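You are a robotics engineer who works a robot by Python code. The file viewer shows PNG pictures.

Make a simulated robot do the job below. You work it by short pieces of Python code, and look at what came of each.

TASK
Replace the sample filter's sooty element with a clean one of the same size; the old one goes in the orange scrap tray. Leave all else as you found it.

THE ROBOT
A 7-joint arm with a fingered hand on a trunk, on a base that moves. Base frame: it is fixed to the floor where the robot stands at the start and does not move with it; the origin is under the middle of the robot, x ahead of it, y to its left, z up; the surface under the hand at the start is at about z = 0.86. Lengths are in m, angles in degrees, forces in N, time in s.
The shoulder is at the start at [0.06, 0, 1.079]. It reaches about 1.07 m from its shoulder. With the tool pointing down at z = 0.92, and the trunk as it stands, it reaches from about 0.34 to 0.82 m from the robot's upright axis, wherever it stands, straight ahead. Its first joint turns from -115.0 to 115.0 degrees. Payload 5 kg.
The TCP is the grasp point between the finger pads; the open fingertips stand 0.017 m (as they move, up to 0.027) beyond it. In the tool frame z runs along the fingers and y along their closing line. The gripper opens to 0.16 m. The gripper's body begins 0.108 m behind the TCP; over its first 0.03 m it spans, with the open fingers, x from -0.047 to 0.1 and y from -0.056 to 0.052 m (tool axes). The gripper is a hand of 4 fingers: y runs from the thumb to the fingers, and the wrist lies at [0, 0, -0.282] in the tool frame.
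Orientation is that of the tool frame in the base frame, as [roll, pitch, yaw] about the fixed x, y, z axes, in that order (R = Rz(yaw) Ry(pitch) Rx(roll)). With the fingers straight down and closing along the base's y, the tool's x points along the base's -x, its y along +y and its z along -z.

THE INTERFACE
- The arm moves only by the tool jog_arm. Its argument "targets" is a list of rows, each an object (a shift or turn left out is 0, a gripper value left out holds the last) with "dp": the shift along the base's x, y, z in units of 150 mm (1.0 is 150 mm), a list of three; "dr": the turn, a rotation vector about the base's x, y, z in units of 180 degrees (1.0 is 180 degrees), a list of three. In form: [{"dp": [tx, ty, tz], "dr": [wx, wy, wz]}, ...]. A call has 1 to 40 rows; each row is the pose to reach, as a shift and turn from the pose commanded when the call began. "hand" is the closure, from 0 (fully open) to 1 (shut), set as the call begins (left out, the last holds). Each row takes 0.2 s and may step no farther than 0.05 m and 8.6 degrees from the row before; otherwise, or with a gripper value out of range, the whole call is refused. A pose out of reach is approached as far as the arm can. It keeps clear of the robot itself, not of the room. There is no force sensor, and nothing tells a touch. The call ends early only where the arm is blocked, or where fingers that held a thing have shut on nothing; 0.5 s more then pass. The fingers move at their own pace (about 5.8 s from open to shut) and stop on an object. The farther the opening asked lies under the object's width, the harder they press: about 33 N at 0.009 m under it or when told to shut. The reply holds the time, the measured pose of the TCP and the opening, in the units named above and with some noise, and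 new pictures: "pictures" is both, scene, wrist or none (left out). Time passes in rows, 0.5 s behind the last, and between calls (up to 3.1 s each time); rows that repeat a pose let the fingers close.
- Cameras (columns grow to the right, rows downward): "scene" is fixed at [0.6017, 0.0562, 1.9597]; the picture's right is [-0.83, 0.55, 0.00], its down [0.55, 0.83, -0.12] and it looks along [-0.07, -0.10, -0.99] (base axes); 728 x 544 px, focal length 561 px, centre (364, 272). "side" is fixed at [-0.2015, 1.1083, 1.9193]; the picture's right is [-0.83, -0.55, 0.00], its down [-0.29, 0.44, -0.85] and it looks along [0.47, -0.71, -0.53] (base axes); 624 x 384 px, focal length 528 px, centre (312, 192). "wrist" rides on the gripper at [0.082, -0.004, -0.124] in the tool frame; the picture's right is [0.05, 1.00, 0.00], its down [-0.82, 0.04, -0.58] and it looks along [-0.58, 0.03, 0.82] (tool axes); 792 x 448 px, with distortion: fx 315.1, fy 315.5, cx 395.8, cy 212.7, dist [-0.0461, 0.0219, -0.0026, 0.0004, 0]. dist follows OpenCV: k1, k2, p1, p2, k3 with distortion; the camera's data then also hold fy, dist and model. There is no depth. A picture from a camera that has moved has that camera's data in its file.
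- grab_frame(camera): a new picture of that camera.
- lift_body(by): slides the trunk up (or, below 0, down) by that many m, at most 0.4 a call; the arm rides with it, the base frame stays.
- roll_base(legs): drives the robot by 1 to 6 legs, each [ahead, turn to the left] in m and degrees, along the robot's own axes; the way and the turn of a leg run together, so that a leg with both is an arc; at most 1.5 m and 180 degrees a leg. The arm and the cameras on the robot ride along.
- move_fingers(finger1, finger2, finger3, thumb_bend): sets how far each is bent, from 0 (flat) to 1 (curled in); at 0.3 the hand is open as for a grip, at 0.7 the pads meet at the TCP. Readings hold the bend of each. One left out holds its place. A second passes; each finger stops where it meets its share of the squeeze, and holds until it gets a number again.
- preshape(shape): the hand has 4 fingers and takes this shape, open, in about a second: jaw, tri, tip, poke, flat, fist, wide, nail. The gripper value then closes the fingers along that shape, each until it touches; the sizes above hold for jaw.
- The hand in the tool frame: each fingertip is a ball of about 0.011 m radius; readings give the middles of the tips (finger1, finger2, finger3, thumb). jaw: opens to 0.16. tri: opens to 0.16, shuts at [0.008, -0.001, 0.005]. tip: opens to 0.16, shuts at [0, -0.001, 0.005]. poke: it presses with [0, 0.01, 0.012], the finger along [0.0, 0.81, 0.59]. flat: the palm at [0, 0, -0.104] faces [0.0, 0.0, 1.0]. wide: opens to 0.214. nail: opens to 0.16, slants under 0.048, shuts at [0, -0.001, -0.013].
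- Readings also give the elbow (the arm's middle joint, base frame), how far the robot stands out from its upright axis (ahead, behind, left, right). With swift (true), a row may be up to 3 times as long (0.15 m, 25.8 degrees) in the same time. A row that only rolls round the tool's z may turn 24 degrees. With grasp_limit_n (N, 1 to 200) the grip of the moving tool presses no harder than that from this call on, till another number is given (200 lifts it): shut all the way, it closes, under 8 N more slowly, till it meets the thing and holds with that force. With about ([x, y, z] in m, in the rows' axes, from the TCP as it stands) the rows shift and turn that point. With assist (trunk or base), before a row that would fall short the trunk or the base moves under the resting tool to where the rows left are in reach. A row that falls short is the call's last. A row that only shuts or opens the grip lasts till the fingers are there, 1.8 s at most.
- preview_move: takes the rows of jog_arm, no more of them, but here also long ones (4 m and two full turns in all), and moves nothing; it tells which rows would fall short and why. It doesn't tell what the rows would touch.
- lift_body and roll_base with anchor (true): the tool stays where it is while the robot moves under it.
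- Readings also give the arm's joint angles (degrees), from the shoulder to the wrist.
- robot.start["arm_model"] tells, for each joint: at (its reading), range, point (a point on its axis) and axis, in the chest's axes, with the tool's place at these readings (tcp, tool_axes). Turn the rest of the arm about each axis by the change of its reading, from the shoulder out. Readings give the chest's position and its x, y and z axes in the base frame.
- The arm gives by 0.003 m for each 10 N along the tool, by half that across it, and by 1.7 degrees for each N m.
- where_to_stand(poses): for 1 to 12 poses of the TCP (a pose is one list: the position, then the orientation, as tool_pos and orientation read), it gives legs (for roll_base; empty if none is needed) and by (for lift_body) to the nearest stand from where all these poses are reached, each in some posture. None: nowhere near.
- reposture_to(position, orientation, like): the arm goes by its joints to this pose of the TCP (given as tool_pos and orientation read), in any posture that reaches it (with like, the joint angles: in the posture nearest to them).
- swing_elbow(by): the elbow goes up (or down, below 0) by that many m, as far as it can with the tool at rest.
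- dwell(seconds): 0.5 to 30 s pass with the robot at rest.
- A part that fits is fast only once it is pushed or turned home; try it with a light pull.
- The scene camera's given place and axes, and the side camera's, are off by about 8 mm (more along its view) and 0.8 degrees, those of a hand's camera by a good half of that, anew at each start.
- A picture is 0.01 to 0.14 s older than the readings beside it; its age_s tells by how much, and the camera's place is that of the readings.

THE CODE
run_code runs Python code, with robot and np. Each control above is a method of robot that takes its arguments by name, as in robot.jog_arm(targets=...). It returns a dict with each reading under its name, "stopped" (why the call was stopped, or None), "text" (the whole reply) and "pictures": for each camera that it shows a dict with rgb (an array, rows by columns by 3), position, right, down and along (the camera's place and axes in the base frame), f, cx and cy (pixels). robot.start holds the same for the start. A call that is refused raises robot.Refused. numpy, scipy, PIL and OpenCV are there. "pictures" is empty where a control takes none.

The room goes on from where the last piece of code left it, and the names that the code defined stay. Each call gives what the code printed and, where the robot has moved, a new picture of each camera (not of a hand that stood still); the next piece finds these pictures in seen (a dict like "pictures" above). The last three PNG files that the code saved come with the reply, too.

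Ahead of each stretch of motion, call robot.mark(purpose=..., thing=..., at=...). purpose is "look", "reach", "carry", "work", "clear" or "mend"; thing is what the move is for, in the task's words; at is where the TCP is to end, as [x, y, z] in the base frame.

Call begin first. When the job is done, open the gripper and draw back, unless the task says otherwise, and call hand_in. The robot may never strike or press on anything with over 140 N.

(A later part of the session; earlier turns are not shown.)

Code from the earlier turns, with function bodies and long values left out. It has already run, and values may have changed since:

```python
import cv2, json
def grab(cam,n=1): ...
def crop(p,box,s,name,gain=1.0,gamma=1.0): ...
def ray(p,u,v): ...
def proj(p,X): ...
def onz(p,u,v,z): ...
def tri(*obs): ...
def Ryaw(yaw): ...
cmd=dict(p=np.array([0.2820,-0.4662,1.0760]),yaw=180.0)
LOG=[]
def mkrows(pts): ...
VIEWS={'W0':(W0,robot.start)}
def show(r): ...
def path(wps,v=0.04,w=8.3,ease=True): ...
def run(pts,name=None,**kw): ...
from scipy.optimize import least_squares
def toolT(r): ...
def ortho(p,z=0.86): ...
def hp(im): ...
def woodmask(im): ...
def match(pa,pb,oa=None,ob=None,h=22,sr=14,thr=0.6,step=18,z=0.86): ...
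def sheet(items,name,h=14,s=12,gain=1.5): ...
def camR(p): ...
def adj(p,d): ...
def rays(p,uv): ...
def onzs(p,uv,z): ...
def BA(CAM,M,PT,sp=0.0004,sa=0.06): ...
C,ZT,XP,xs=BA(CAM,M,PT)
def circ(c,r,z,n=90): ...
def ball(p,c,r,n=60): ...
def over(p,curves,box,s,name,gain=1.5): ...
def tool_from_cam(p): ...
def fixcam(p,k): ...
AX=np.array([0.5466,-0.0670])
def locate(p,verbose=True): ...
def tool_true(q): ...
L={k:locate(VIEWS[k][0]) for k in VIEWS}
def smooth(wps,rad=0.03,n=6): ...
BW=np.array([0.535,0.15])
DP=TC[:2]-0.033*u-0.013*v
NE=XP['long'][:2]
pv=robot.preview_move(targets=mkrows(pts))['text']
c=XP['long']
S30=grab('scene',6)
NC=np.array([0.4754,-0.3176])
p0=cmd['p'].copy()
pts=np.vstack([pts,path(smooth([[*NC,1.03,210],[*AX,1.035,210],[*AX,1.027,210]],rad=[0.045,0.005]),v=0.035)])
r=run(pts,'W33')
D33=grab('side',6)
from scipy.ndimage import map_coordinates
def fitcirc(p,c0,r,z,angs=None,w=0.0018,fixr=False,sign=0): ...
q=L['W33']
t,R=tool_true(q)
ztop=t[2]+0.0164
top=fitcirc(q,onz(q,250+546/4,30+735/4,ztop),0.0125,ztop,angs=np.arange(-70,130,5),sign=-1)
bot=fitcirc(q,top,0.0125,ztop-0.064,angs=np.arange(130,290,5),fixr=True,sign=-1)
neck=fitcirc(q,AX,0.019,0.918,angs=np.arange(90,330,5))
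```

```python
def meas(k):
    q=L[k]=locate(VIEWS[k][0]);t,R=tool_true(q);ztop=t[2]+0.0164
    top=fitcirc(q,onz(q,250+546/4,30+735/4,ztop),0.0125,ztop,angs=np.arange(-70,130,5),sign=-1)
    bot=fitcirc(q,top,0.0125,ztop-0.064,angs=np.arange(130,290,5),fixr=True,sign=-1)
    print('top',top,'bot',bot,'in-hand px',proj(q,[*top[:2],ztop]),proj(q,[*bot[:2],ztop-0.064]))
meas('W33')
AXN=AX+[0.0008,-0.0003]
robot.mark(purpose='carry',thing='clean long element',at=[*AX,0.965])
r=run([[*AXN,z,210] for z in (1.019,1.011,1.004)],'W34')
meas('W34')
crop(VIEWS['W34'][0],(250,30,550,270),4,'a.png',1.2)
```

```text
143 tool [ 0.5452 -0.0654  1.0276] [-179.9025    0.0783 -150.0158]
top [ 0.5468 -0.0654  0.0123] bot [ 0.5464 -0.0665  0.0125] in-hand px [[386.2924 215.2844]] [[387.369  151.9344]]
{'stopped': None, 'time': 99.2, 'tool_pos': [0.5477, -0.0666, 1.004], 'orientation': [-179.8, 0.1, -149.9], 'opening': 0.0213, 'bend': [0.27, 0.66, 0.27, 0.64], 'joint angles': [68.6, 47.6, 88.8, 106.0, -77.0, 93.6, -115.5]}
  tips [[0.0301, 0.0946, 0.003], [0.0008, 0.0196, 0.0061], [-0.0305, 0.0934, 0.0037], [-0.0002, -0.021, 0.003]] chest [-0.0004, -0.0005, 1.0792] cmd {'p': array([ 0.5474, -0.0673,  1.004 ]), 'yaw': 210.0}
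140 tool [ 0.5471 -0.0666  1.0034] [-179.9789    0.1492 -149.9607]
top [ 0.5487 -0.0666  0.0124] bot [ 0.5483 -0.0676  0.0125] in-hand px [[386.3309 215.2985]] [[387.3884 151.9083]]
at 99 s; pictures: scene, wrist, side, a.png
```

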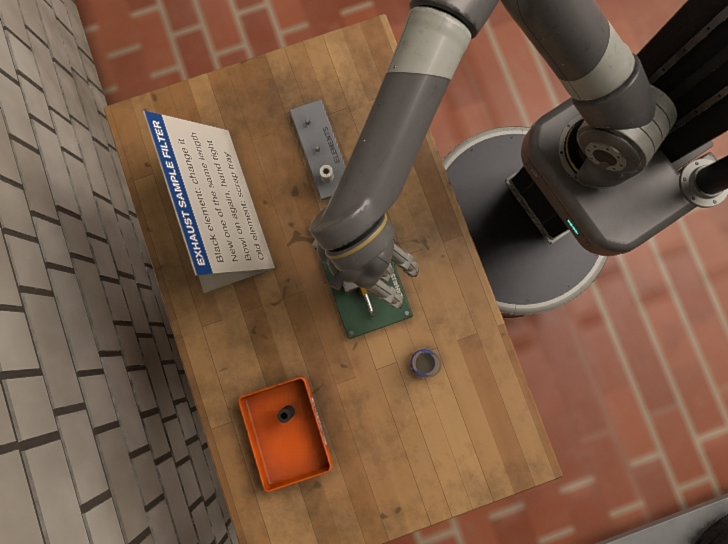

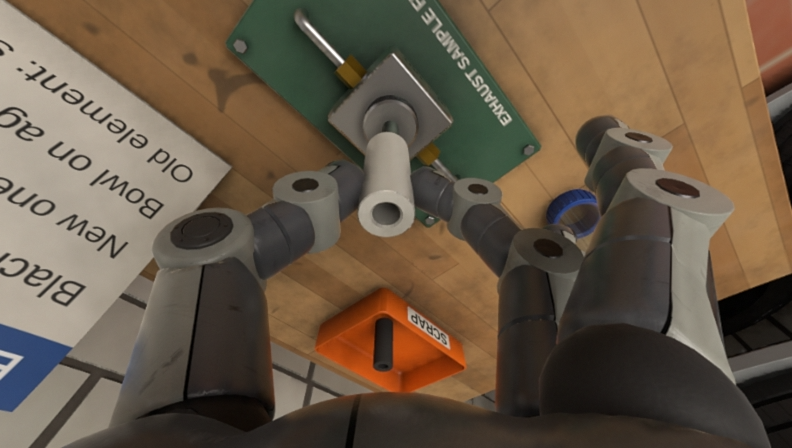

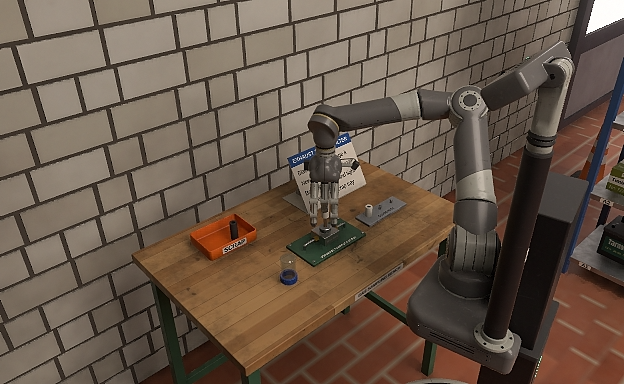

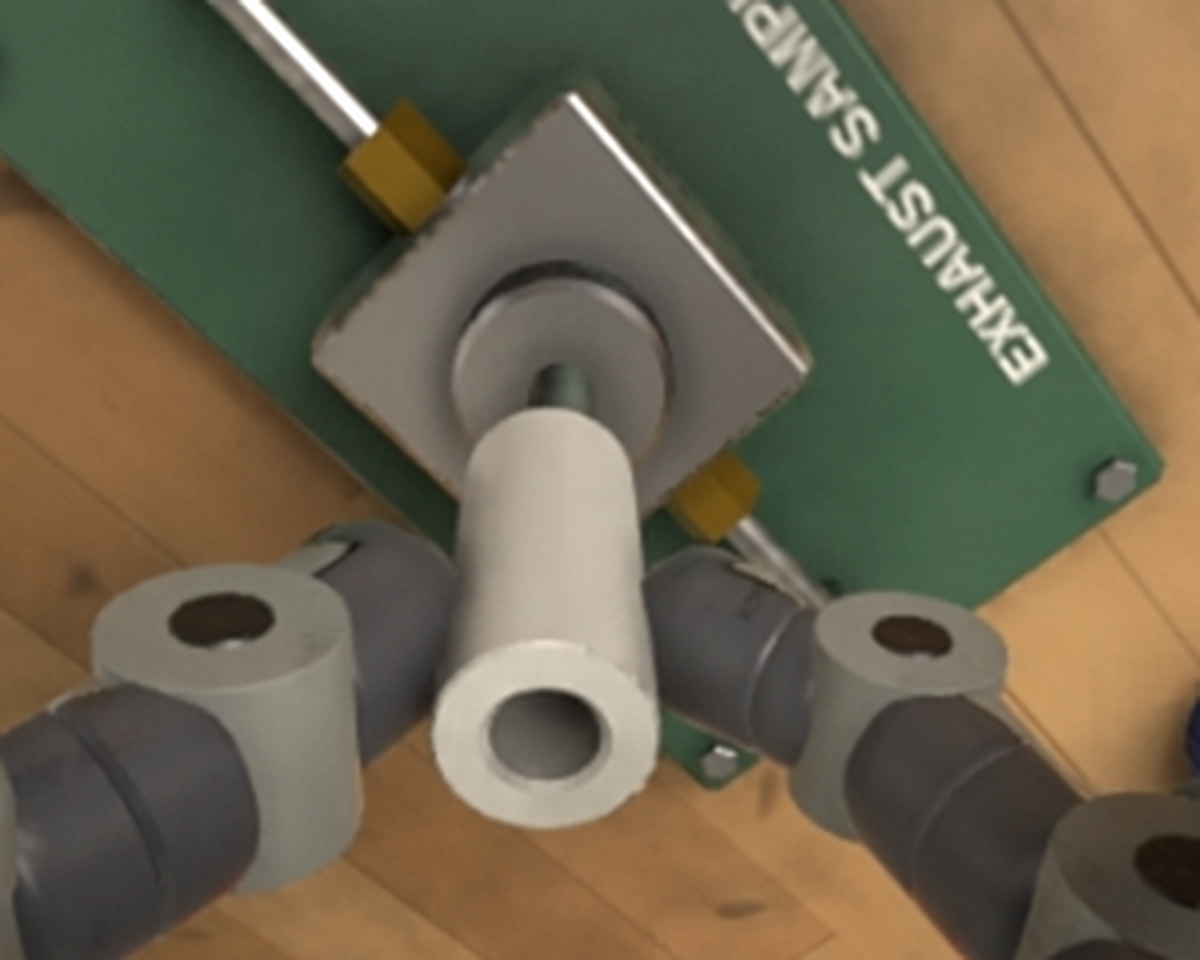

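```python
AXN=AX+[0.0001,0.0002]
robot.mark(purpose='work',thing='clean long element (press home)',at=[*AX,0.965])
r=run([[*AXN,z,210] for z in (0.999,0.993,0.986,0.979,0.972,0.967,0.964,0.962)],'W35')
meas('W35')
crop(VIEWS['W35'][0],(250,30,550,270),4,'a.png',1.2)
crop(grab('side',6),(280,160,400,260),9,'c.png',1.5)
```

```text
{'stopped': None, 'time': 101.2, 'tool_pos': [0.5472, -0.0662, 0.9658], 'orientation': [-179.9, 0.5, -150.0], 'opening': 0.022, 'bend': [0.27, 0.66, 0.27, 0.64], 'joint angles': [67.6, 50.7, 86.3, 108.9, -79.4, 89.5, -111.3]}
  tips [[0.0301, 0.0946, 0.003], [0.0001, 0.0191, 0.0051], [-0.0305, 0.0934, 0.0037], [-0.0002, -0.021, 0.003]] chest [-0.0009, -0.0006, 1.0797] cmd {'p': array([ 0.5467, -0.0668,  0.962 ]), 'yaw': 210.0}
121 tool [ 0.5466 -0.0663  0.9649] [-179.9513    0.3131 -149.9695]
top [ 0.5487 -0.0662  0.0126] bot [ 0.548  -0.0666  0.0125] in-hand px [[385.7839 216.1343]] [[388.2627 152.5015]]
at 101 s; pictures: scene, wrist, side, a.png, c.png
```

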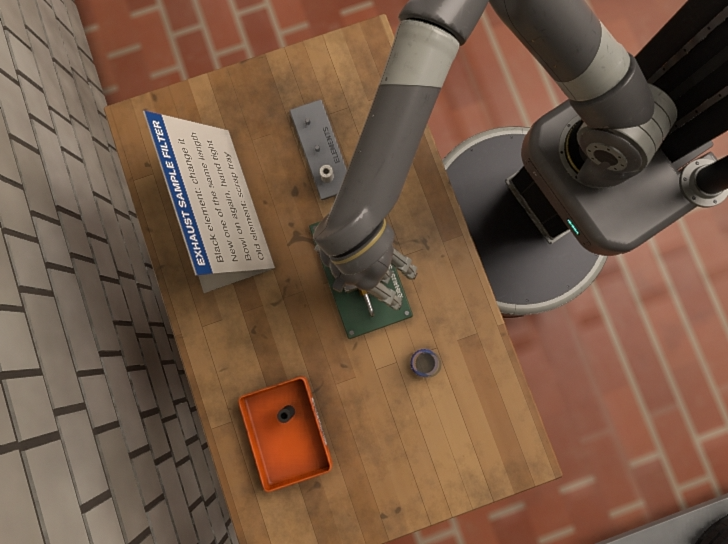

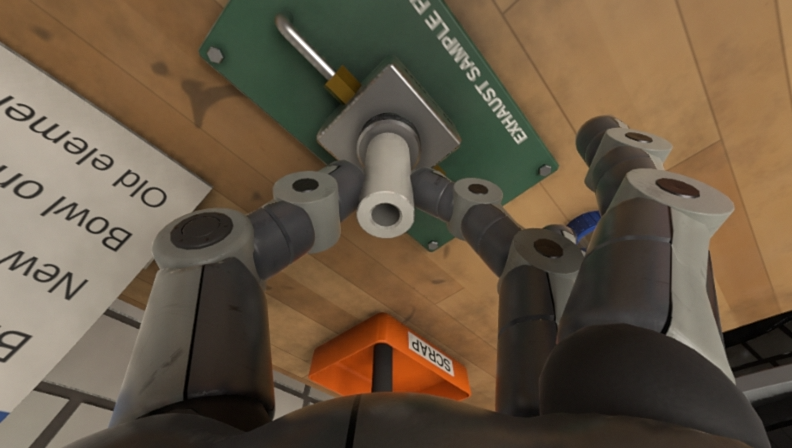

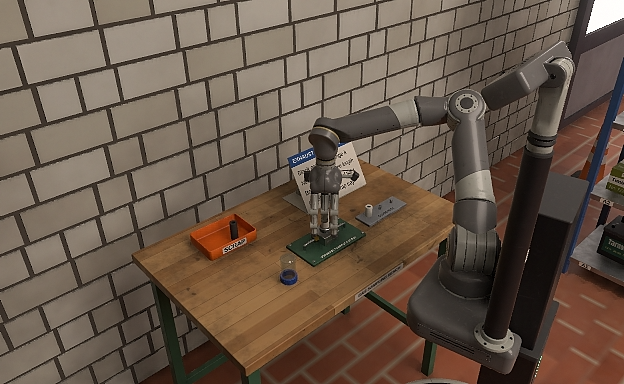

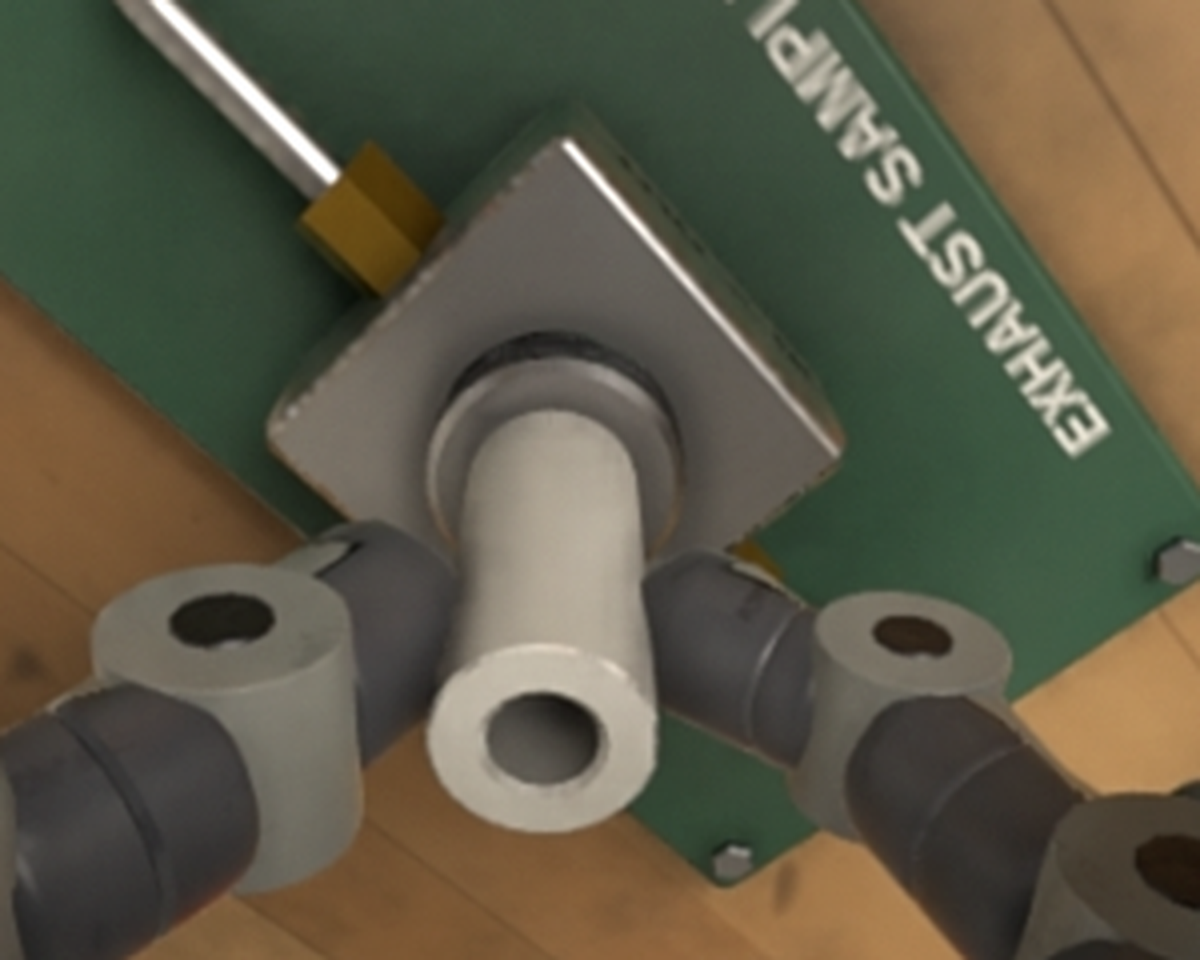

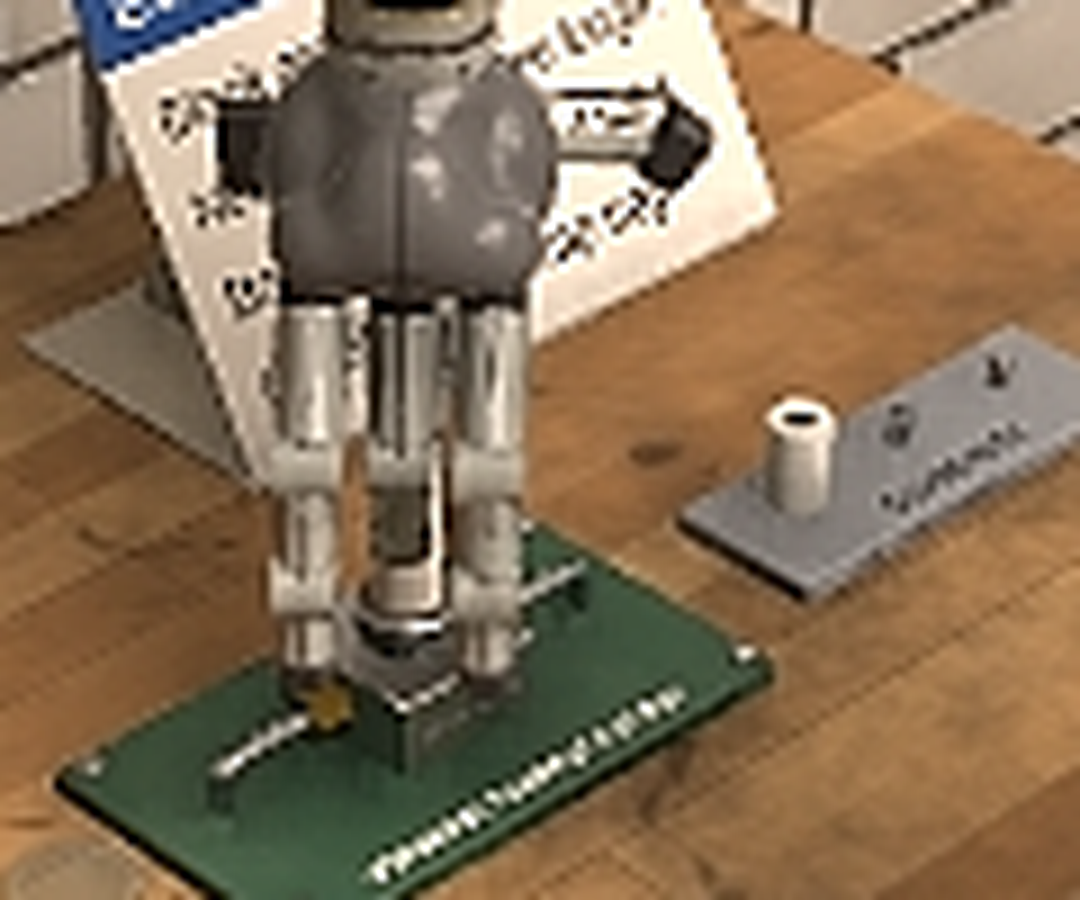

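```python
robot.mark(purpose='clear',thing='clean long element',at=[*AX,1.03])
r=run([[*AXN,0.965,210]]*4,'W36',hand=0.66,grasp_limit_n=200)
assert r['opening']>0.036
robot.mark(purpose='reach',thing='filter bowl',at=[*BW,0.884])
r=run(path(smooth([[*AXN,1.035,212],[0.543,0.0,1.03,220]],rad=0.025),v=0.035),'W37')
assert r['stopped'] is None
r=robot.preshape(shape='jaw');show(r)
BC=np.array([0.5350,0.1510])
r=run(path(smooth([[*BC,1.02,240],[*BC,0.96,240]],rad=0.03),v=0.03),'W38',hand=0.52)
for k in('W36','W37','W38'):L[k]=locate(VIEWS[k][0])
over(L['W37'],[circ(AX,.0125,0.9822),circ(AX,.0125,0.918),circ(AX,.019,0.918)],(220,0,420,160),6,'a.png',1.2)
b=[0.5352,0.152]
over(L['W38'],[circ(b,.0255,0.861),circ(b,.0255,0.882),circ(b,.024,0.944)],(290,60,490,250),6,'b.png',1.5)
over(fixcam(grab('side',6),'D'),[circ(AX,.0125,0.9822),circ(AX,.0125,0.918)],(300,195,350,250),18,'c.png')
```

```text
{'stopped': None, 'time': 102.5, 'tool_pos': [0.5458, -0.0657, 0.9654], 'orientation': [-180.0, 0.3, -149.9], 'opening': 0.055, 'bend': [0.05, 0.57, 0.04, 0.56], 'joint angles': [67.7, 50.5, 86.4, 109.0, -79.3, 89.6, -111.3]}
  tips [[0.03, 0.1212, -0.0117], [-0.0004, 0.0362, 0.006], [-0.0299, 0.1198, -0.0115], [0.0008, -0.0394, 0.0044]] chest [-0.0003, -0.0005, 1.0795] cmd {'p': array([ 0.5467, -0.0668,  0.965 ]), 'yaw': 210.0}
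{'stopped': None, 'time': 104.0, 'tool_pos': [0.5419, 0.0005, 1.0307], 'orientation': [-179.9, -0.1, -140.0], 'opening': 0.055, 'bend': [0.02, 0.57, 0.01, 0.56], 'joint angles': [62.6, 45.4, 91.5, 105.2, -75.6, 96.7, -120.0]}
  tips [[0.0299, 0.1246, -0.015], [-0.0004, 0.0362, 0.006], [-0.0299, 0.1251, -0.0147], [0.0, -0.04, 0.0039]] chest [-0.0003, -0.0006, 1.0787] cmd {'p': array([0.543, 0.   , 1.03 ]), 'yaw': 220.0}
{'stopped': None, 'time': 104.9, 'tool_pos': [0.542, 0.0003, 1.0307], 'orientation': [-180.0, 0.0, -140.0], 'opening': 0.1596, 'bend': [0.29, 0.31, 0.29, 0.32], 'joint angles': [62.8, 45.5, 91.6, 105.2, -75.5, 96.6, -120.0]}
  tips [[0.0298, 0.092, 0.0065], [0.0, 0.0888, 0.0075], [-0.0296, 0.0917, 0.006], [0.0002, -0.0899, 0.0053]] chest [-0.0003, -0.0005, 1.0787] cmd {'p': array([0.543, 0.   , 1.03 ]), 'yaw': 220.0}
{'stopped': None, 'time': 107.0, 'tool_pos': [0.5352, 0.1504, 0.9588], 'orientation': [-179.9, 0.0, -120.0], 'opening': 0.0725, 'bend': [0.52, 0.52, 0.52, 0.52], 'joint angles': [40.9, 51.2, 85.0, 107.7, -79.8, 89.6, -116.2]}
  tips [[0.0292, 0.0471, 0.0055], [-0.0001, 0.0475, 0.0059], [-0.0298, 0.0475, 0.0062], [0.0008, -0.0496, 0.004]] chest [-0.0005, -0.0006, 1.0793] cmd {'p': array([0.535, 0.151, 0.96 ]), 'yaw': 240.0}
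188 tool [ 0.5457 -0.0654  0.9648] [-179.9733    0.1992 -149.9793]
364 tool [0.5421 0.0012 1.0306] [-179.9609   -0.2078 -140.0179]
206 tool [0.5353 0.1508 0.959 ] [ 179.9855    0.0526 -120.0822]
at 107 s; pictures: scene, wrist, side, a.png, b.png, c.png
```

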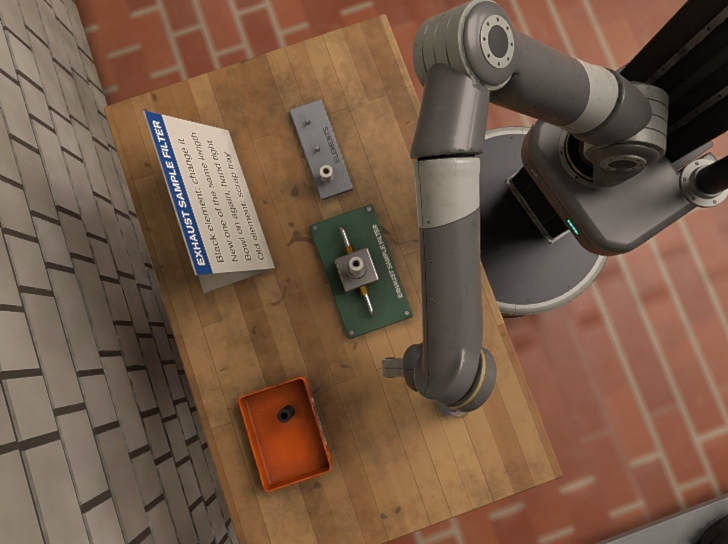

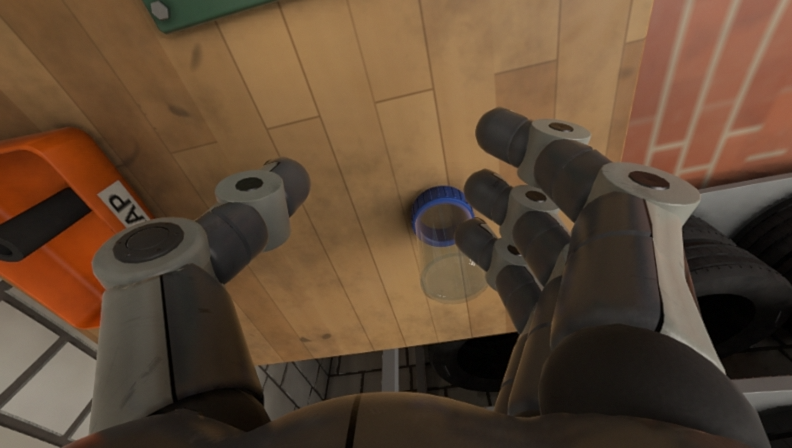

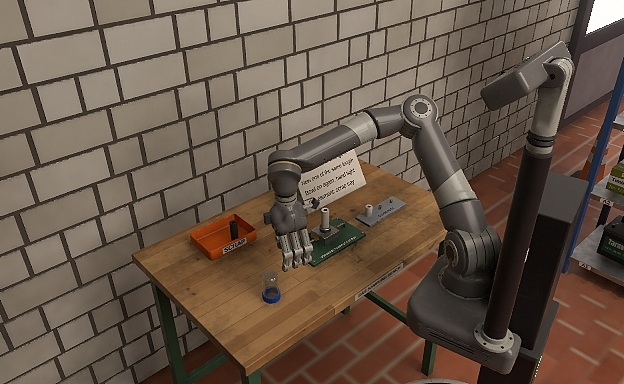

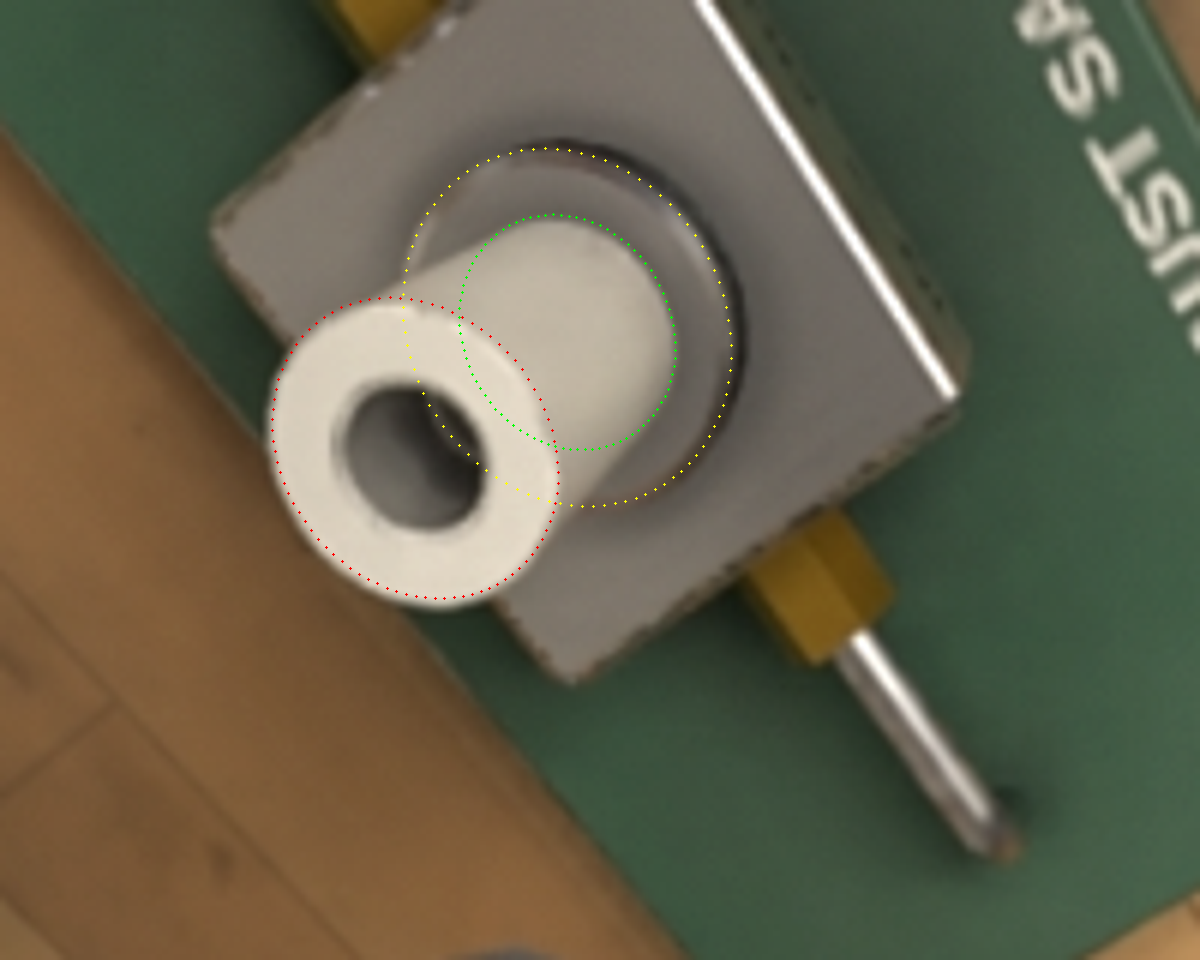

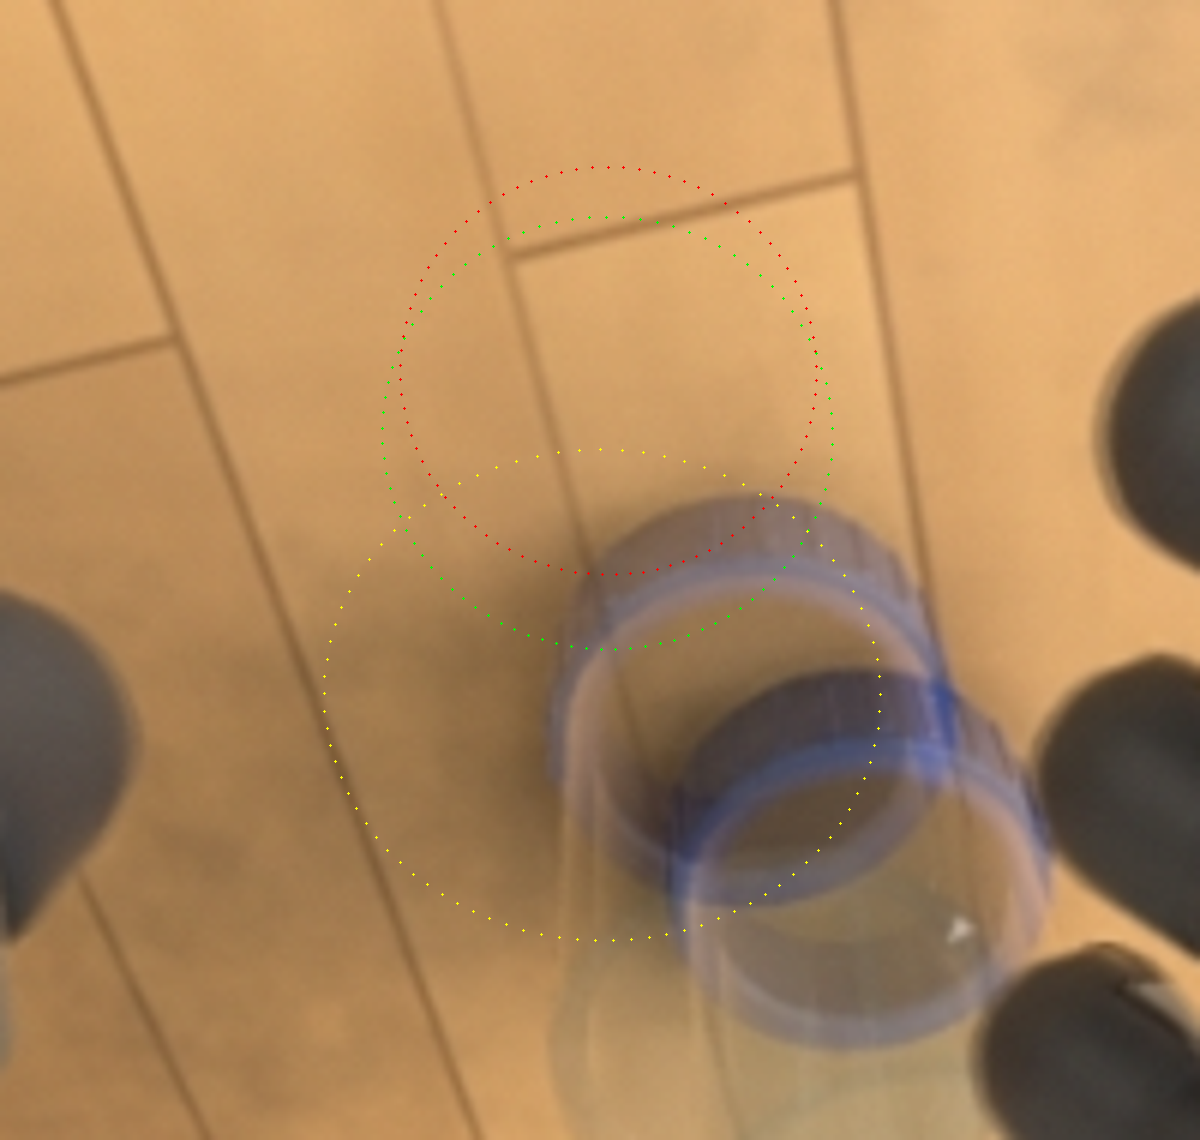

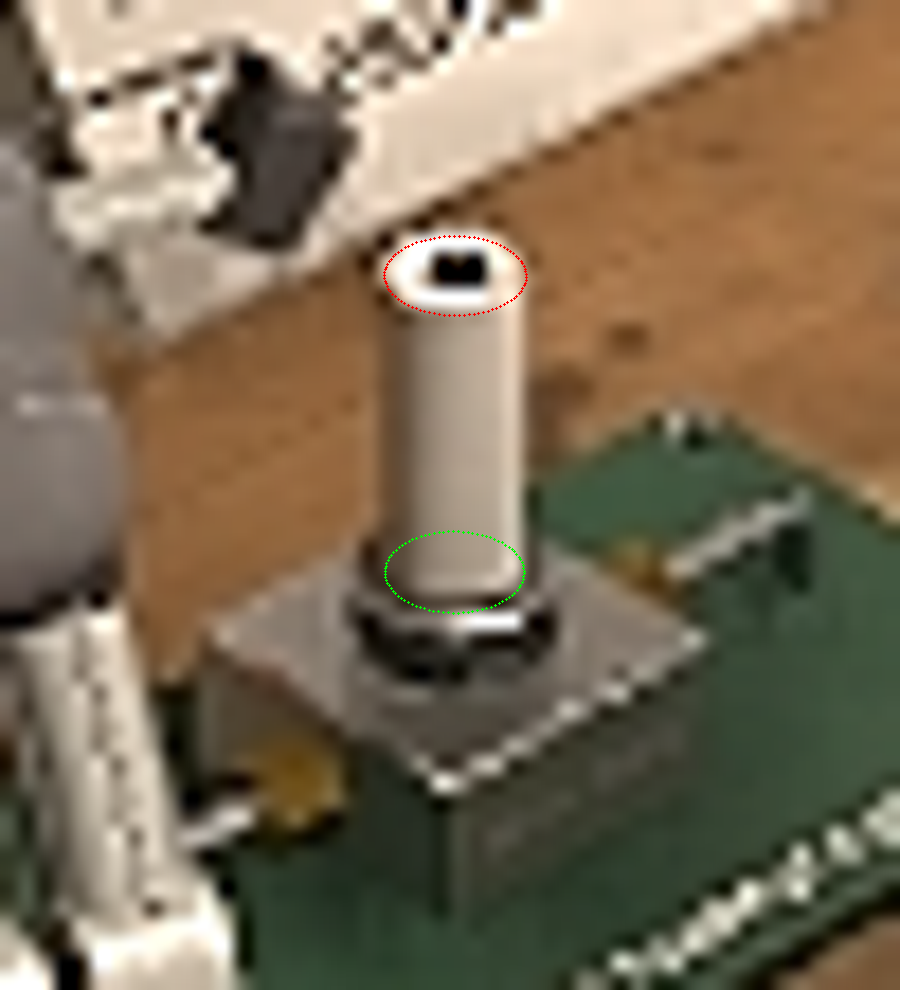

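```python
fr=[grab('wrist') for i in range(4)]
for f in fr:
    h=cv2.cvtColor(f['rgb'],cv2.COLOR_RGB2HSV);m=(h[...,0]>105)&(h[...,0]<125)&(h[...,1]>110)&(h[...,2]>40);ys,xs_=np.nonzero(m);print(xs_.mean(),ys.mean(),len(ys),f['age_s'])
crop(fr[-1],(340,130,560,330),5,'a.png',1.5)
crop(VIEWS['W37'][0],(0,0,792,448),2,'b.png',1.3)
crop(VIEWS['W38'][0],(0,0,792,448),2,'c.png',1.3)
print(LOG[-1][1]['text'])
```

```text
443.9387387387387 199.7009009009009 555 0.026
443.89455184534273 199.84007029876977 569 0.026
443.81362007168457 199.66487455197134 558 0.026
443.9126559714795 199.69875222816398 561 0.026
time: 107.0
tool_pos: [0.5352, 0.1504, 0.9588]
orientation: [-179.9, 0.0, -120.0]
opening: 0.0725
shape: jaw
bend: [0.52, 0.52, 0.52, 0.52]
fingertips: [[0.0292, 0.0471, 0.0055], [-0.0001, 0.0475, 0.0059], [-0.0298, 0.0475, 0.0062], [0.0008, -0.0496, 0.004]]
joint angles: [40.9, 51.2, 85.0, 107.7, -79.8, 89.6, -116.2]
elbow: [0.3165, -0.1708, 1.3196]
joints allow a turn about the tool's z of: [310.0, -50.0]
trunk travel left (down, up): [-0.688, 0.302]
robot x, y, heading: [-0.0013, 0.0008, 0.0]
stands out: [0.622, 0.302, 0.345, 0.345]
chest position: [-0.0005, -0.0006, 1.0793]
chest axes: [[1.0, 0.0, 0.0001], [0.0, 1.0, 0.0001], [-0.0001, -0.0001, 1.0]]
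at 107 s; pictures: a.png, b.png, c.png
```

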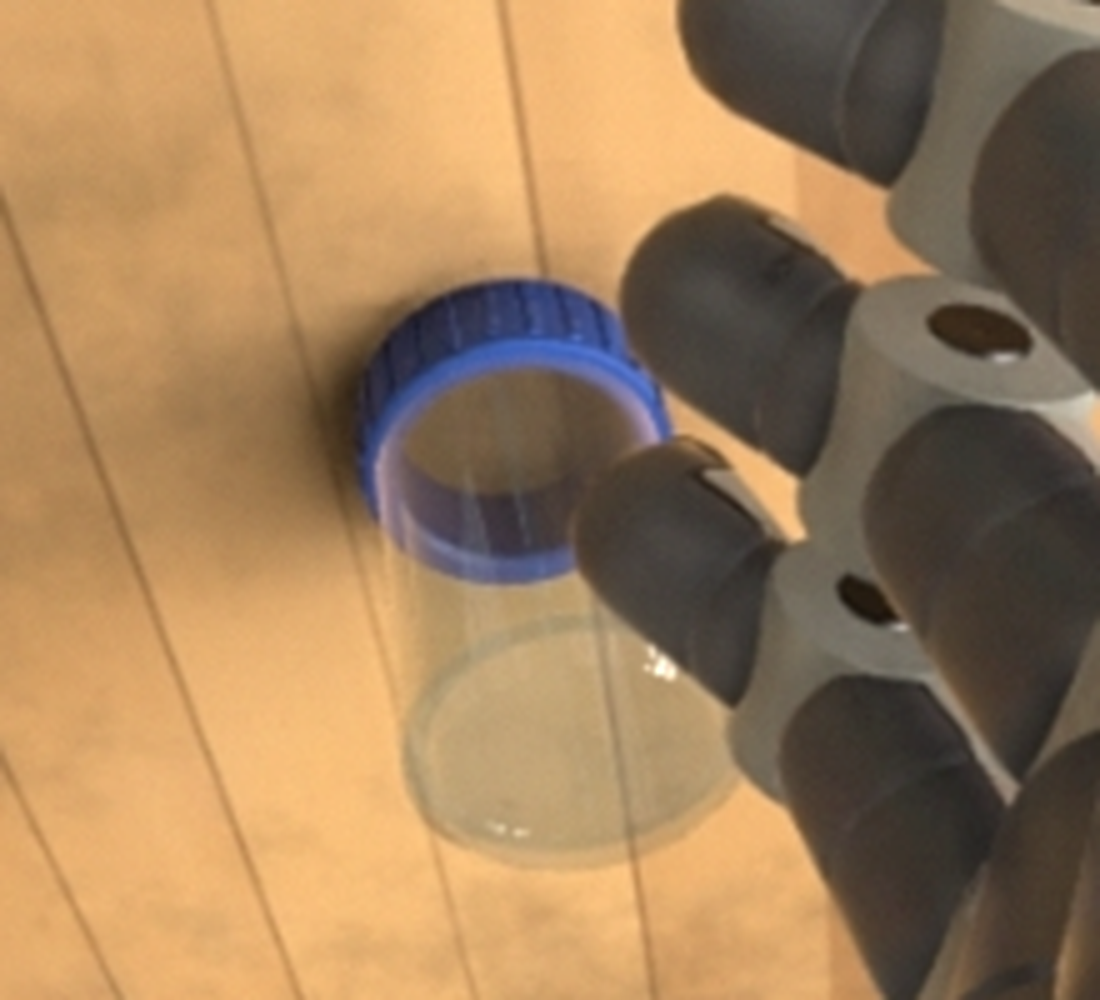

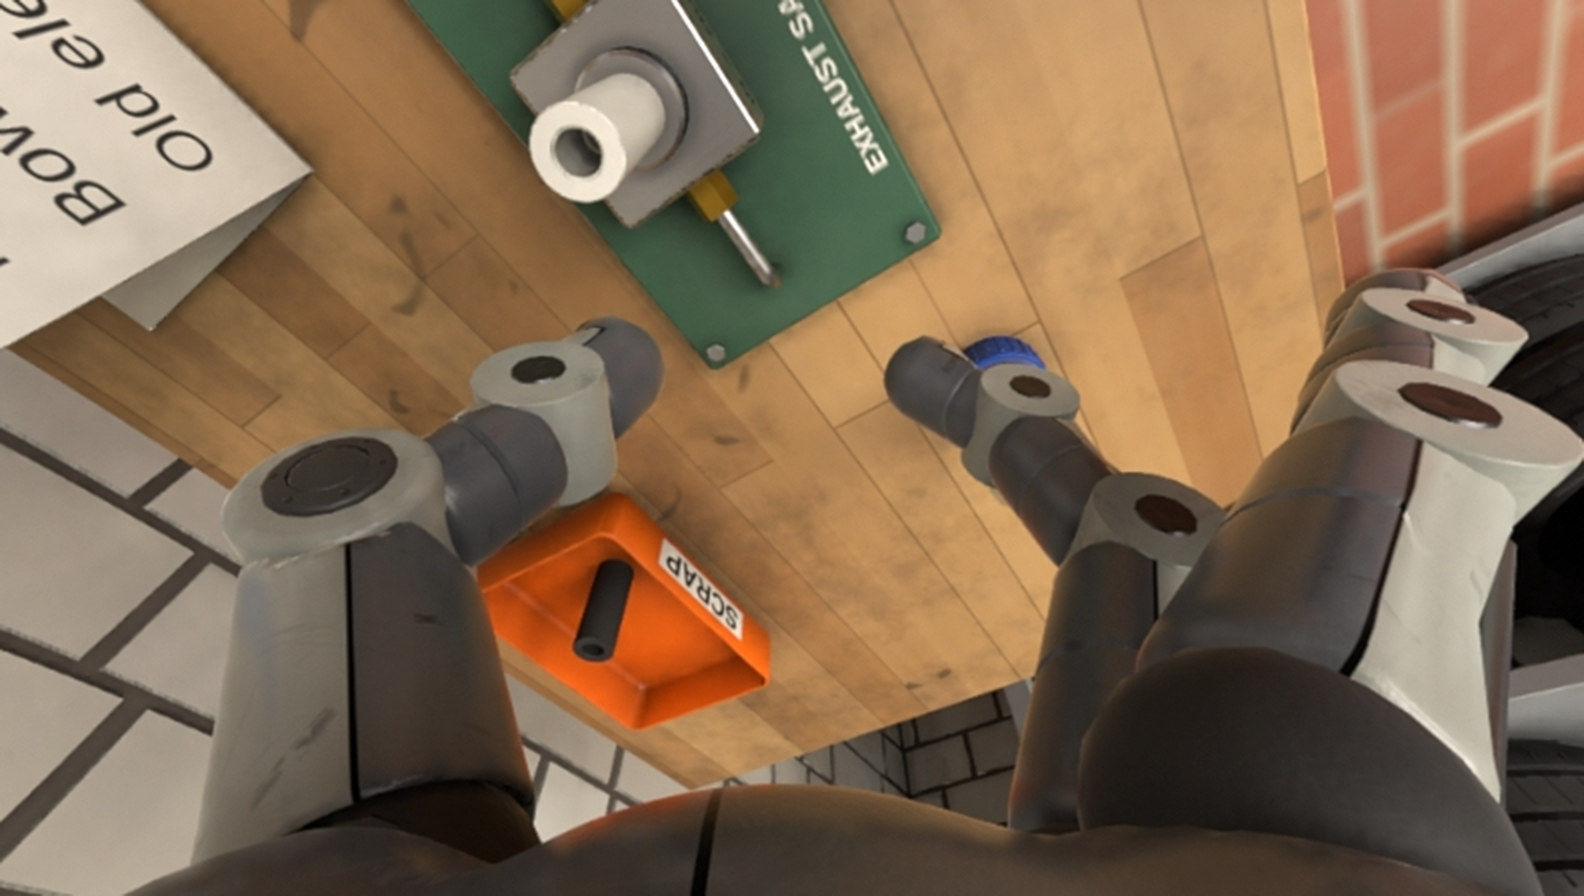

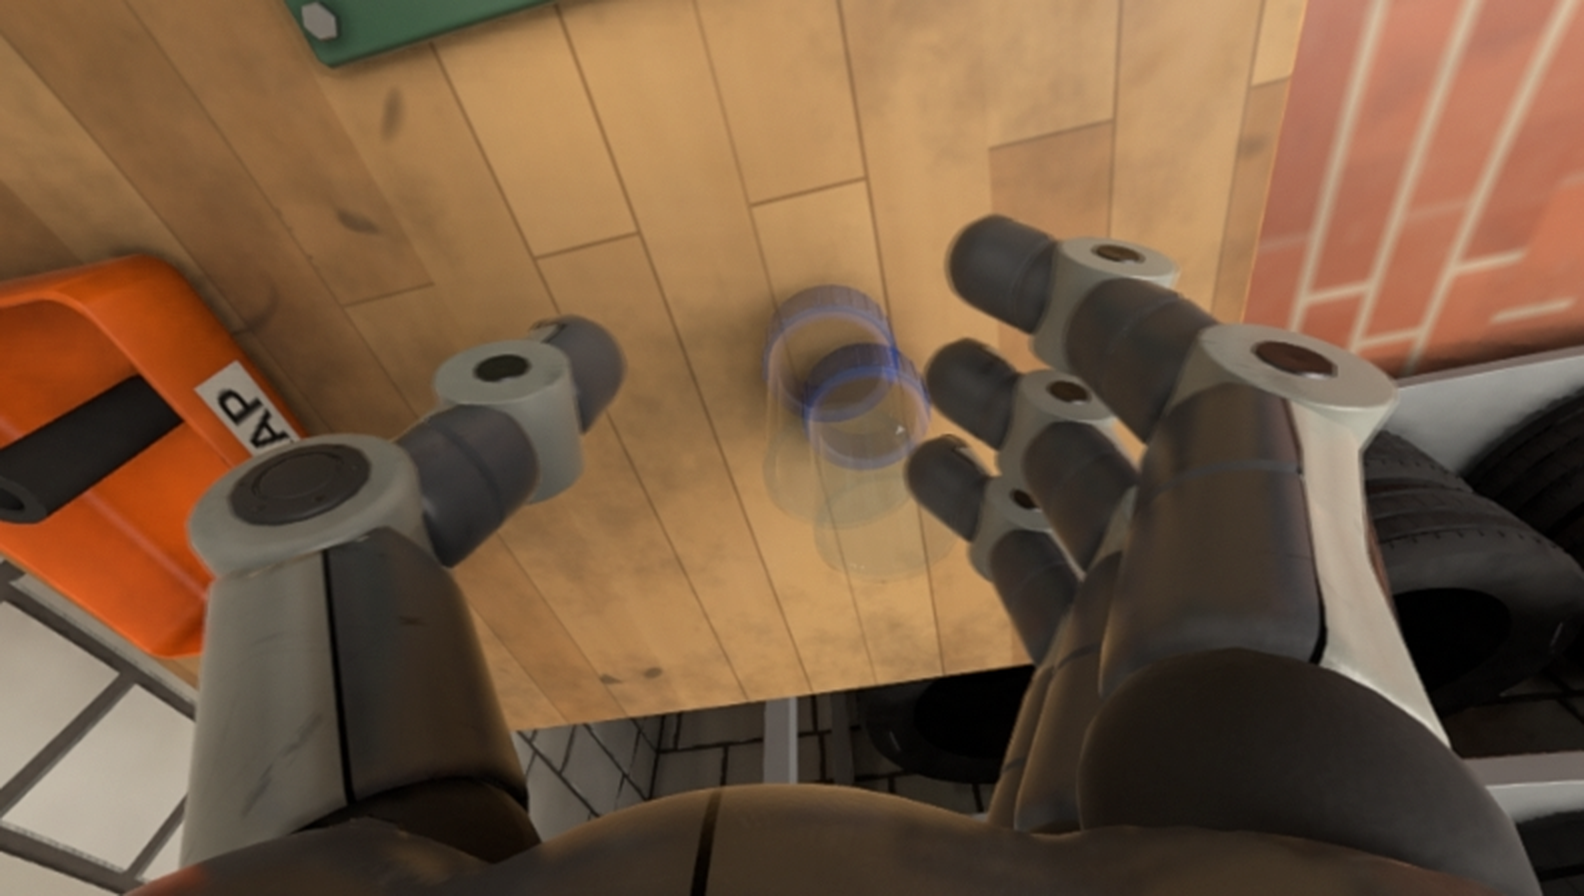

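```python
def blue_fit(q,c0,zb=0.86):
    rgb=q['rgb'].astype(np.float32);b=np.clip(128+(rgb[...,2]-rgb[...,0]),0,255)
    p=dict(q);p['rgb']=np.repeat(b[...,None],3,2)
    a0=np.degrees(np.arctan2(*(q['position'][:2]-np.array(c0[:2]))[::-1]))
    lo=fitcirc(p,c0,0.0255,zb+0.001,angs=a0+np.arange(-85,86,5),fixr=True,sign=-1,w=0.003)
    return lo
q=locate(grab('wrist',2))
c0=onz(q,340+520/5,130+460/5,0.882);print(c0)
b=blue_fit(q,c0);print(b)
over(q,[circ(b,.0255,0.861),circ(b,.0255,0.882),circ(b,.024,0.944)],(340,130,560,330),5,'b.png',1.5)
over(fixcam(grab('side',4),'D'),[circ(b,.0255,0.861),circ(b,.0255,0.882),circ(b,.024,0.944)],(240,250,320,320),12,'c.png')
```

```text
206 tool [0.5355 0.1508 0.959 ] [ 179.9601    0.0656 -120.087 ]
[0.5314 0.2377 0.882 ]
[0.5332 0.2411 0.0255]
at 107 s; pictures: b.png, c.png
```

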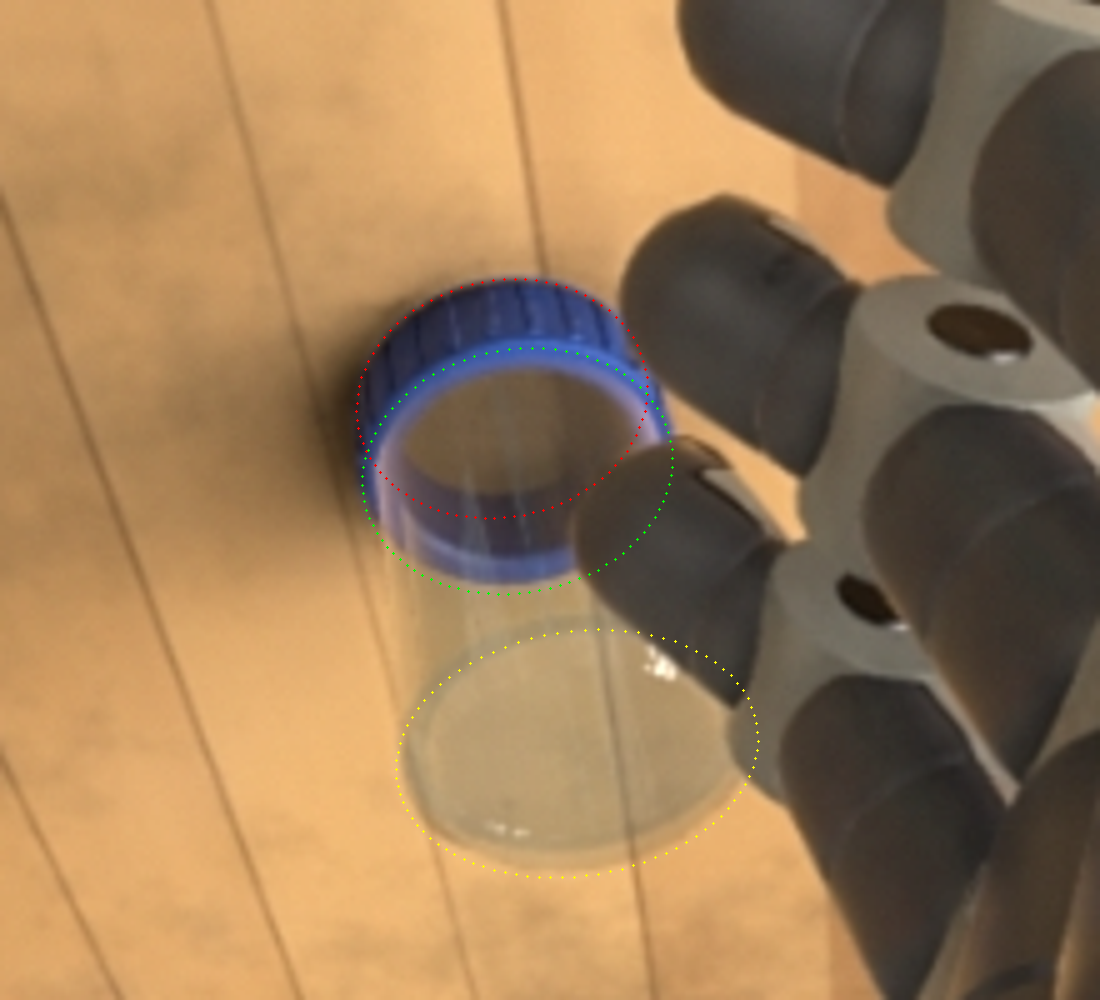

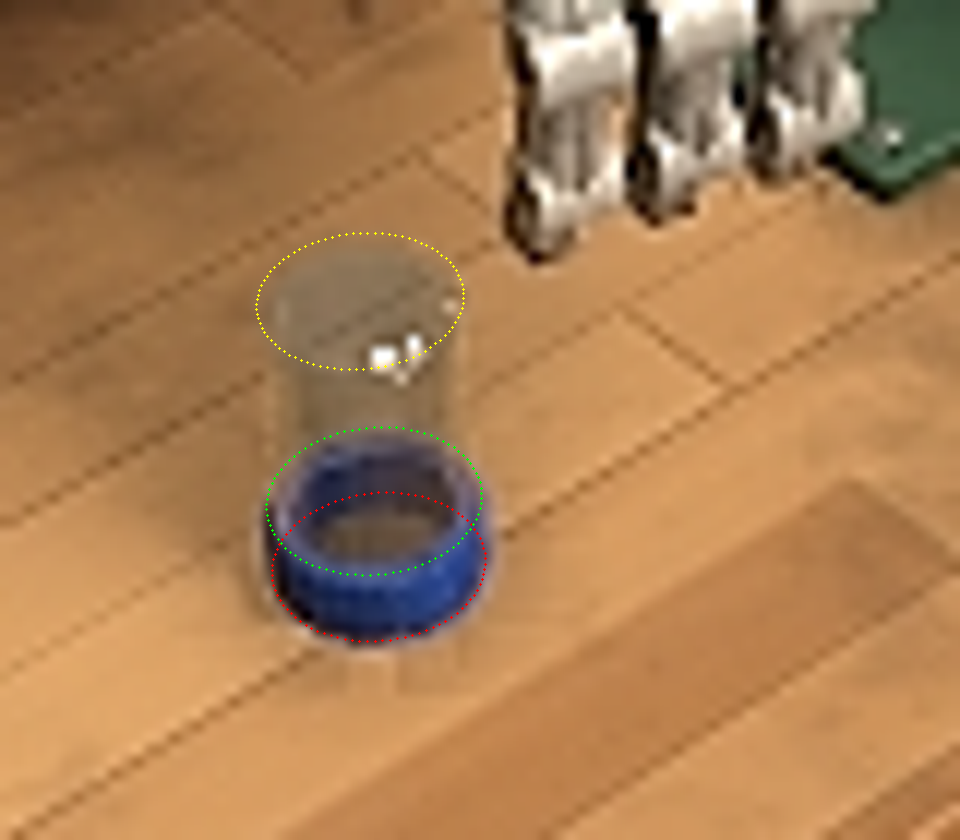

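```python
BC=np.array([0.533,0.2403])
robot.mark(purpose='mend',thing='filter bowl (it slid along the table)',at=[*BC,0.884])
r=run([[0.535,0.156,0.974,241],[0.5345,0.172,0.984,243],[0.534,0.197,0.987,246],[0.5335,0.222,0.985,248.5],[0.533,0.237,0.978,250],[*BC,0.968,250]],'W39')
q=L['W39']=locate(VIEWS['W39'][0])
b=blue_fit(q,BC);print(b)
print('ref at set-down',blue_fit(L['W22'],[0.535,0.152]),tool_true(L['W22'])[0]);print('ref on head',blue_fit(L['W4'],AX,0.904),blue_fit(L['W3'],AX,0.904))
over(q,[circ(b,.0255,0.861),circ(b,.0255,0.882),circ(b,.024,0.944)],(290,60,490,250),6,'b.png',1.5)
```

```text
{'stopped': None, 'time': 108.9, 'tool_pos': [0.5332, 0.2433, 0.966], 'orientation': [-179.9, 0.2, -109.9], 'opening': 0.0756, 'bend': [0.51, 0.51, 0.51, 0.51], 'joint angles': [27.0, 52.3, 82.4, 101.0, -81.0, 92.3, -120.4]}
  tips [[0.0302, 0.0479, 0.0055], [-0.0002, 0.0482, 0.0063], [-0.03, 0.049, 0.0055], [0.001, -0.0514, 0.0045]] chest [-0.0004, -0.0003, 1.0797] cmd {'p': array([0.533 , 0.2403, 0.968 ]), 'yaw': 250.0}
132 tool [0.5338 0.2417 0.9665] [ 179.9241    0.2456 -109.9104]
[0.5325 0.2412 0.0255]
ref at set-down [0.5356 0.1524 0.0255] [0.5346 0.152  0.8832]
ref on head [ 0.5472 -0.0663  0.0255] [ 0.5468 -0.0663  0.0255]
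at 109 s; pictures: scene, wrist, side, b.png
```

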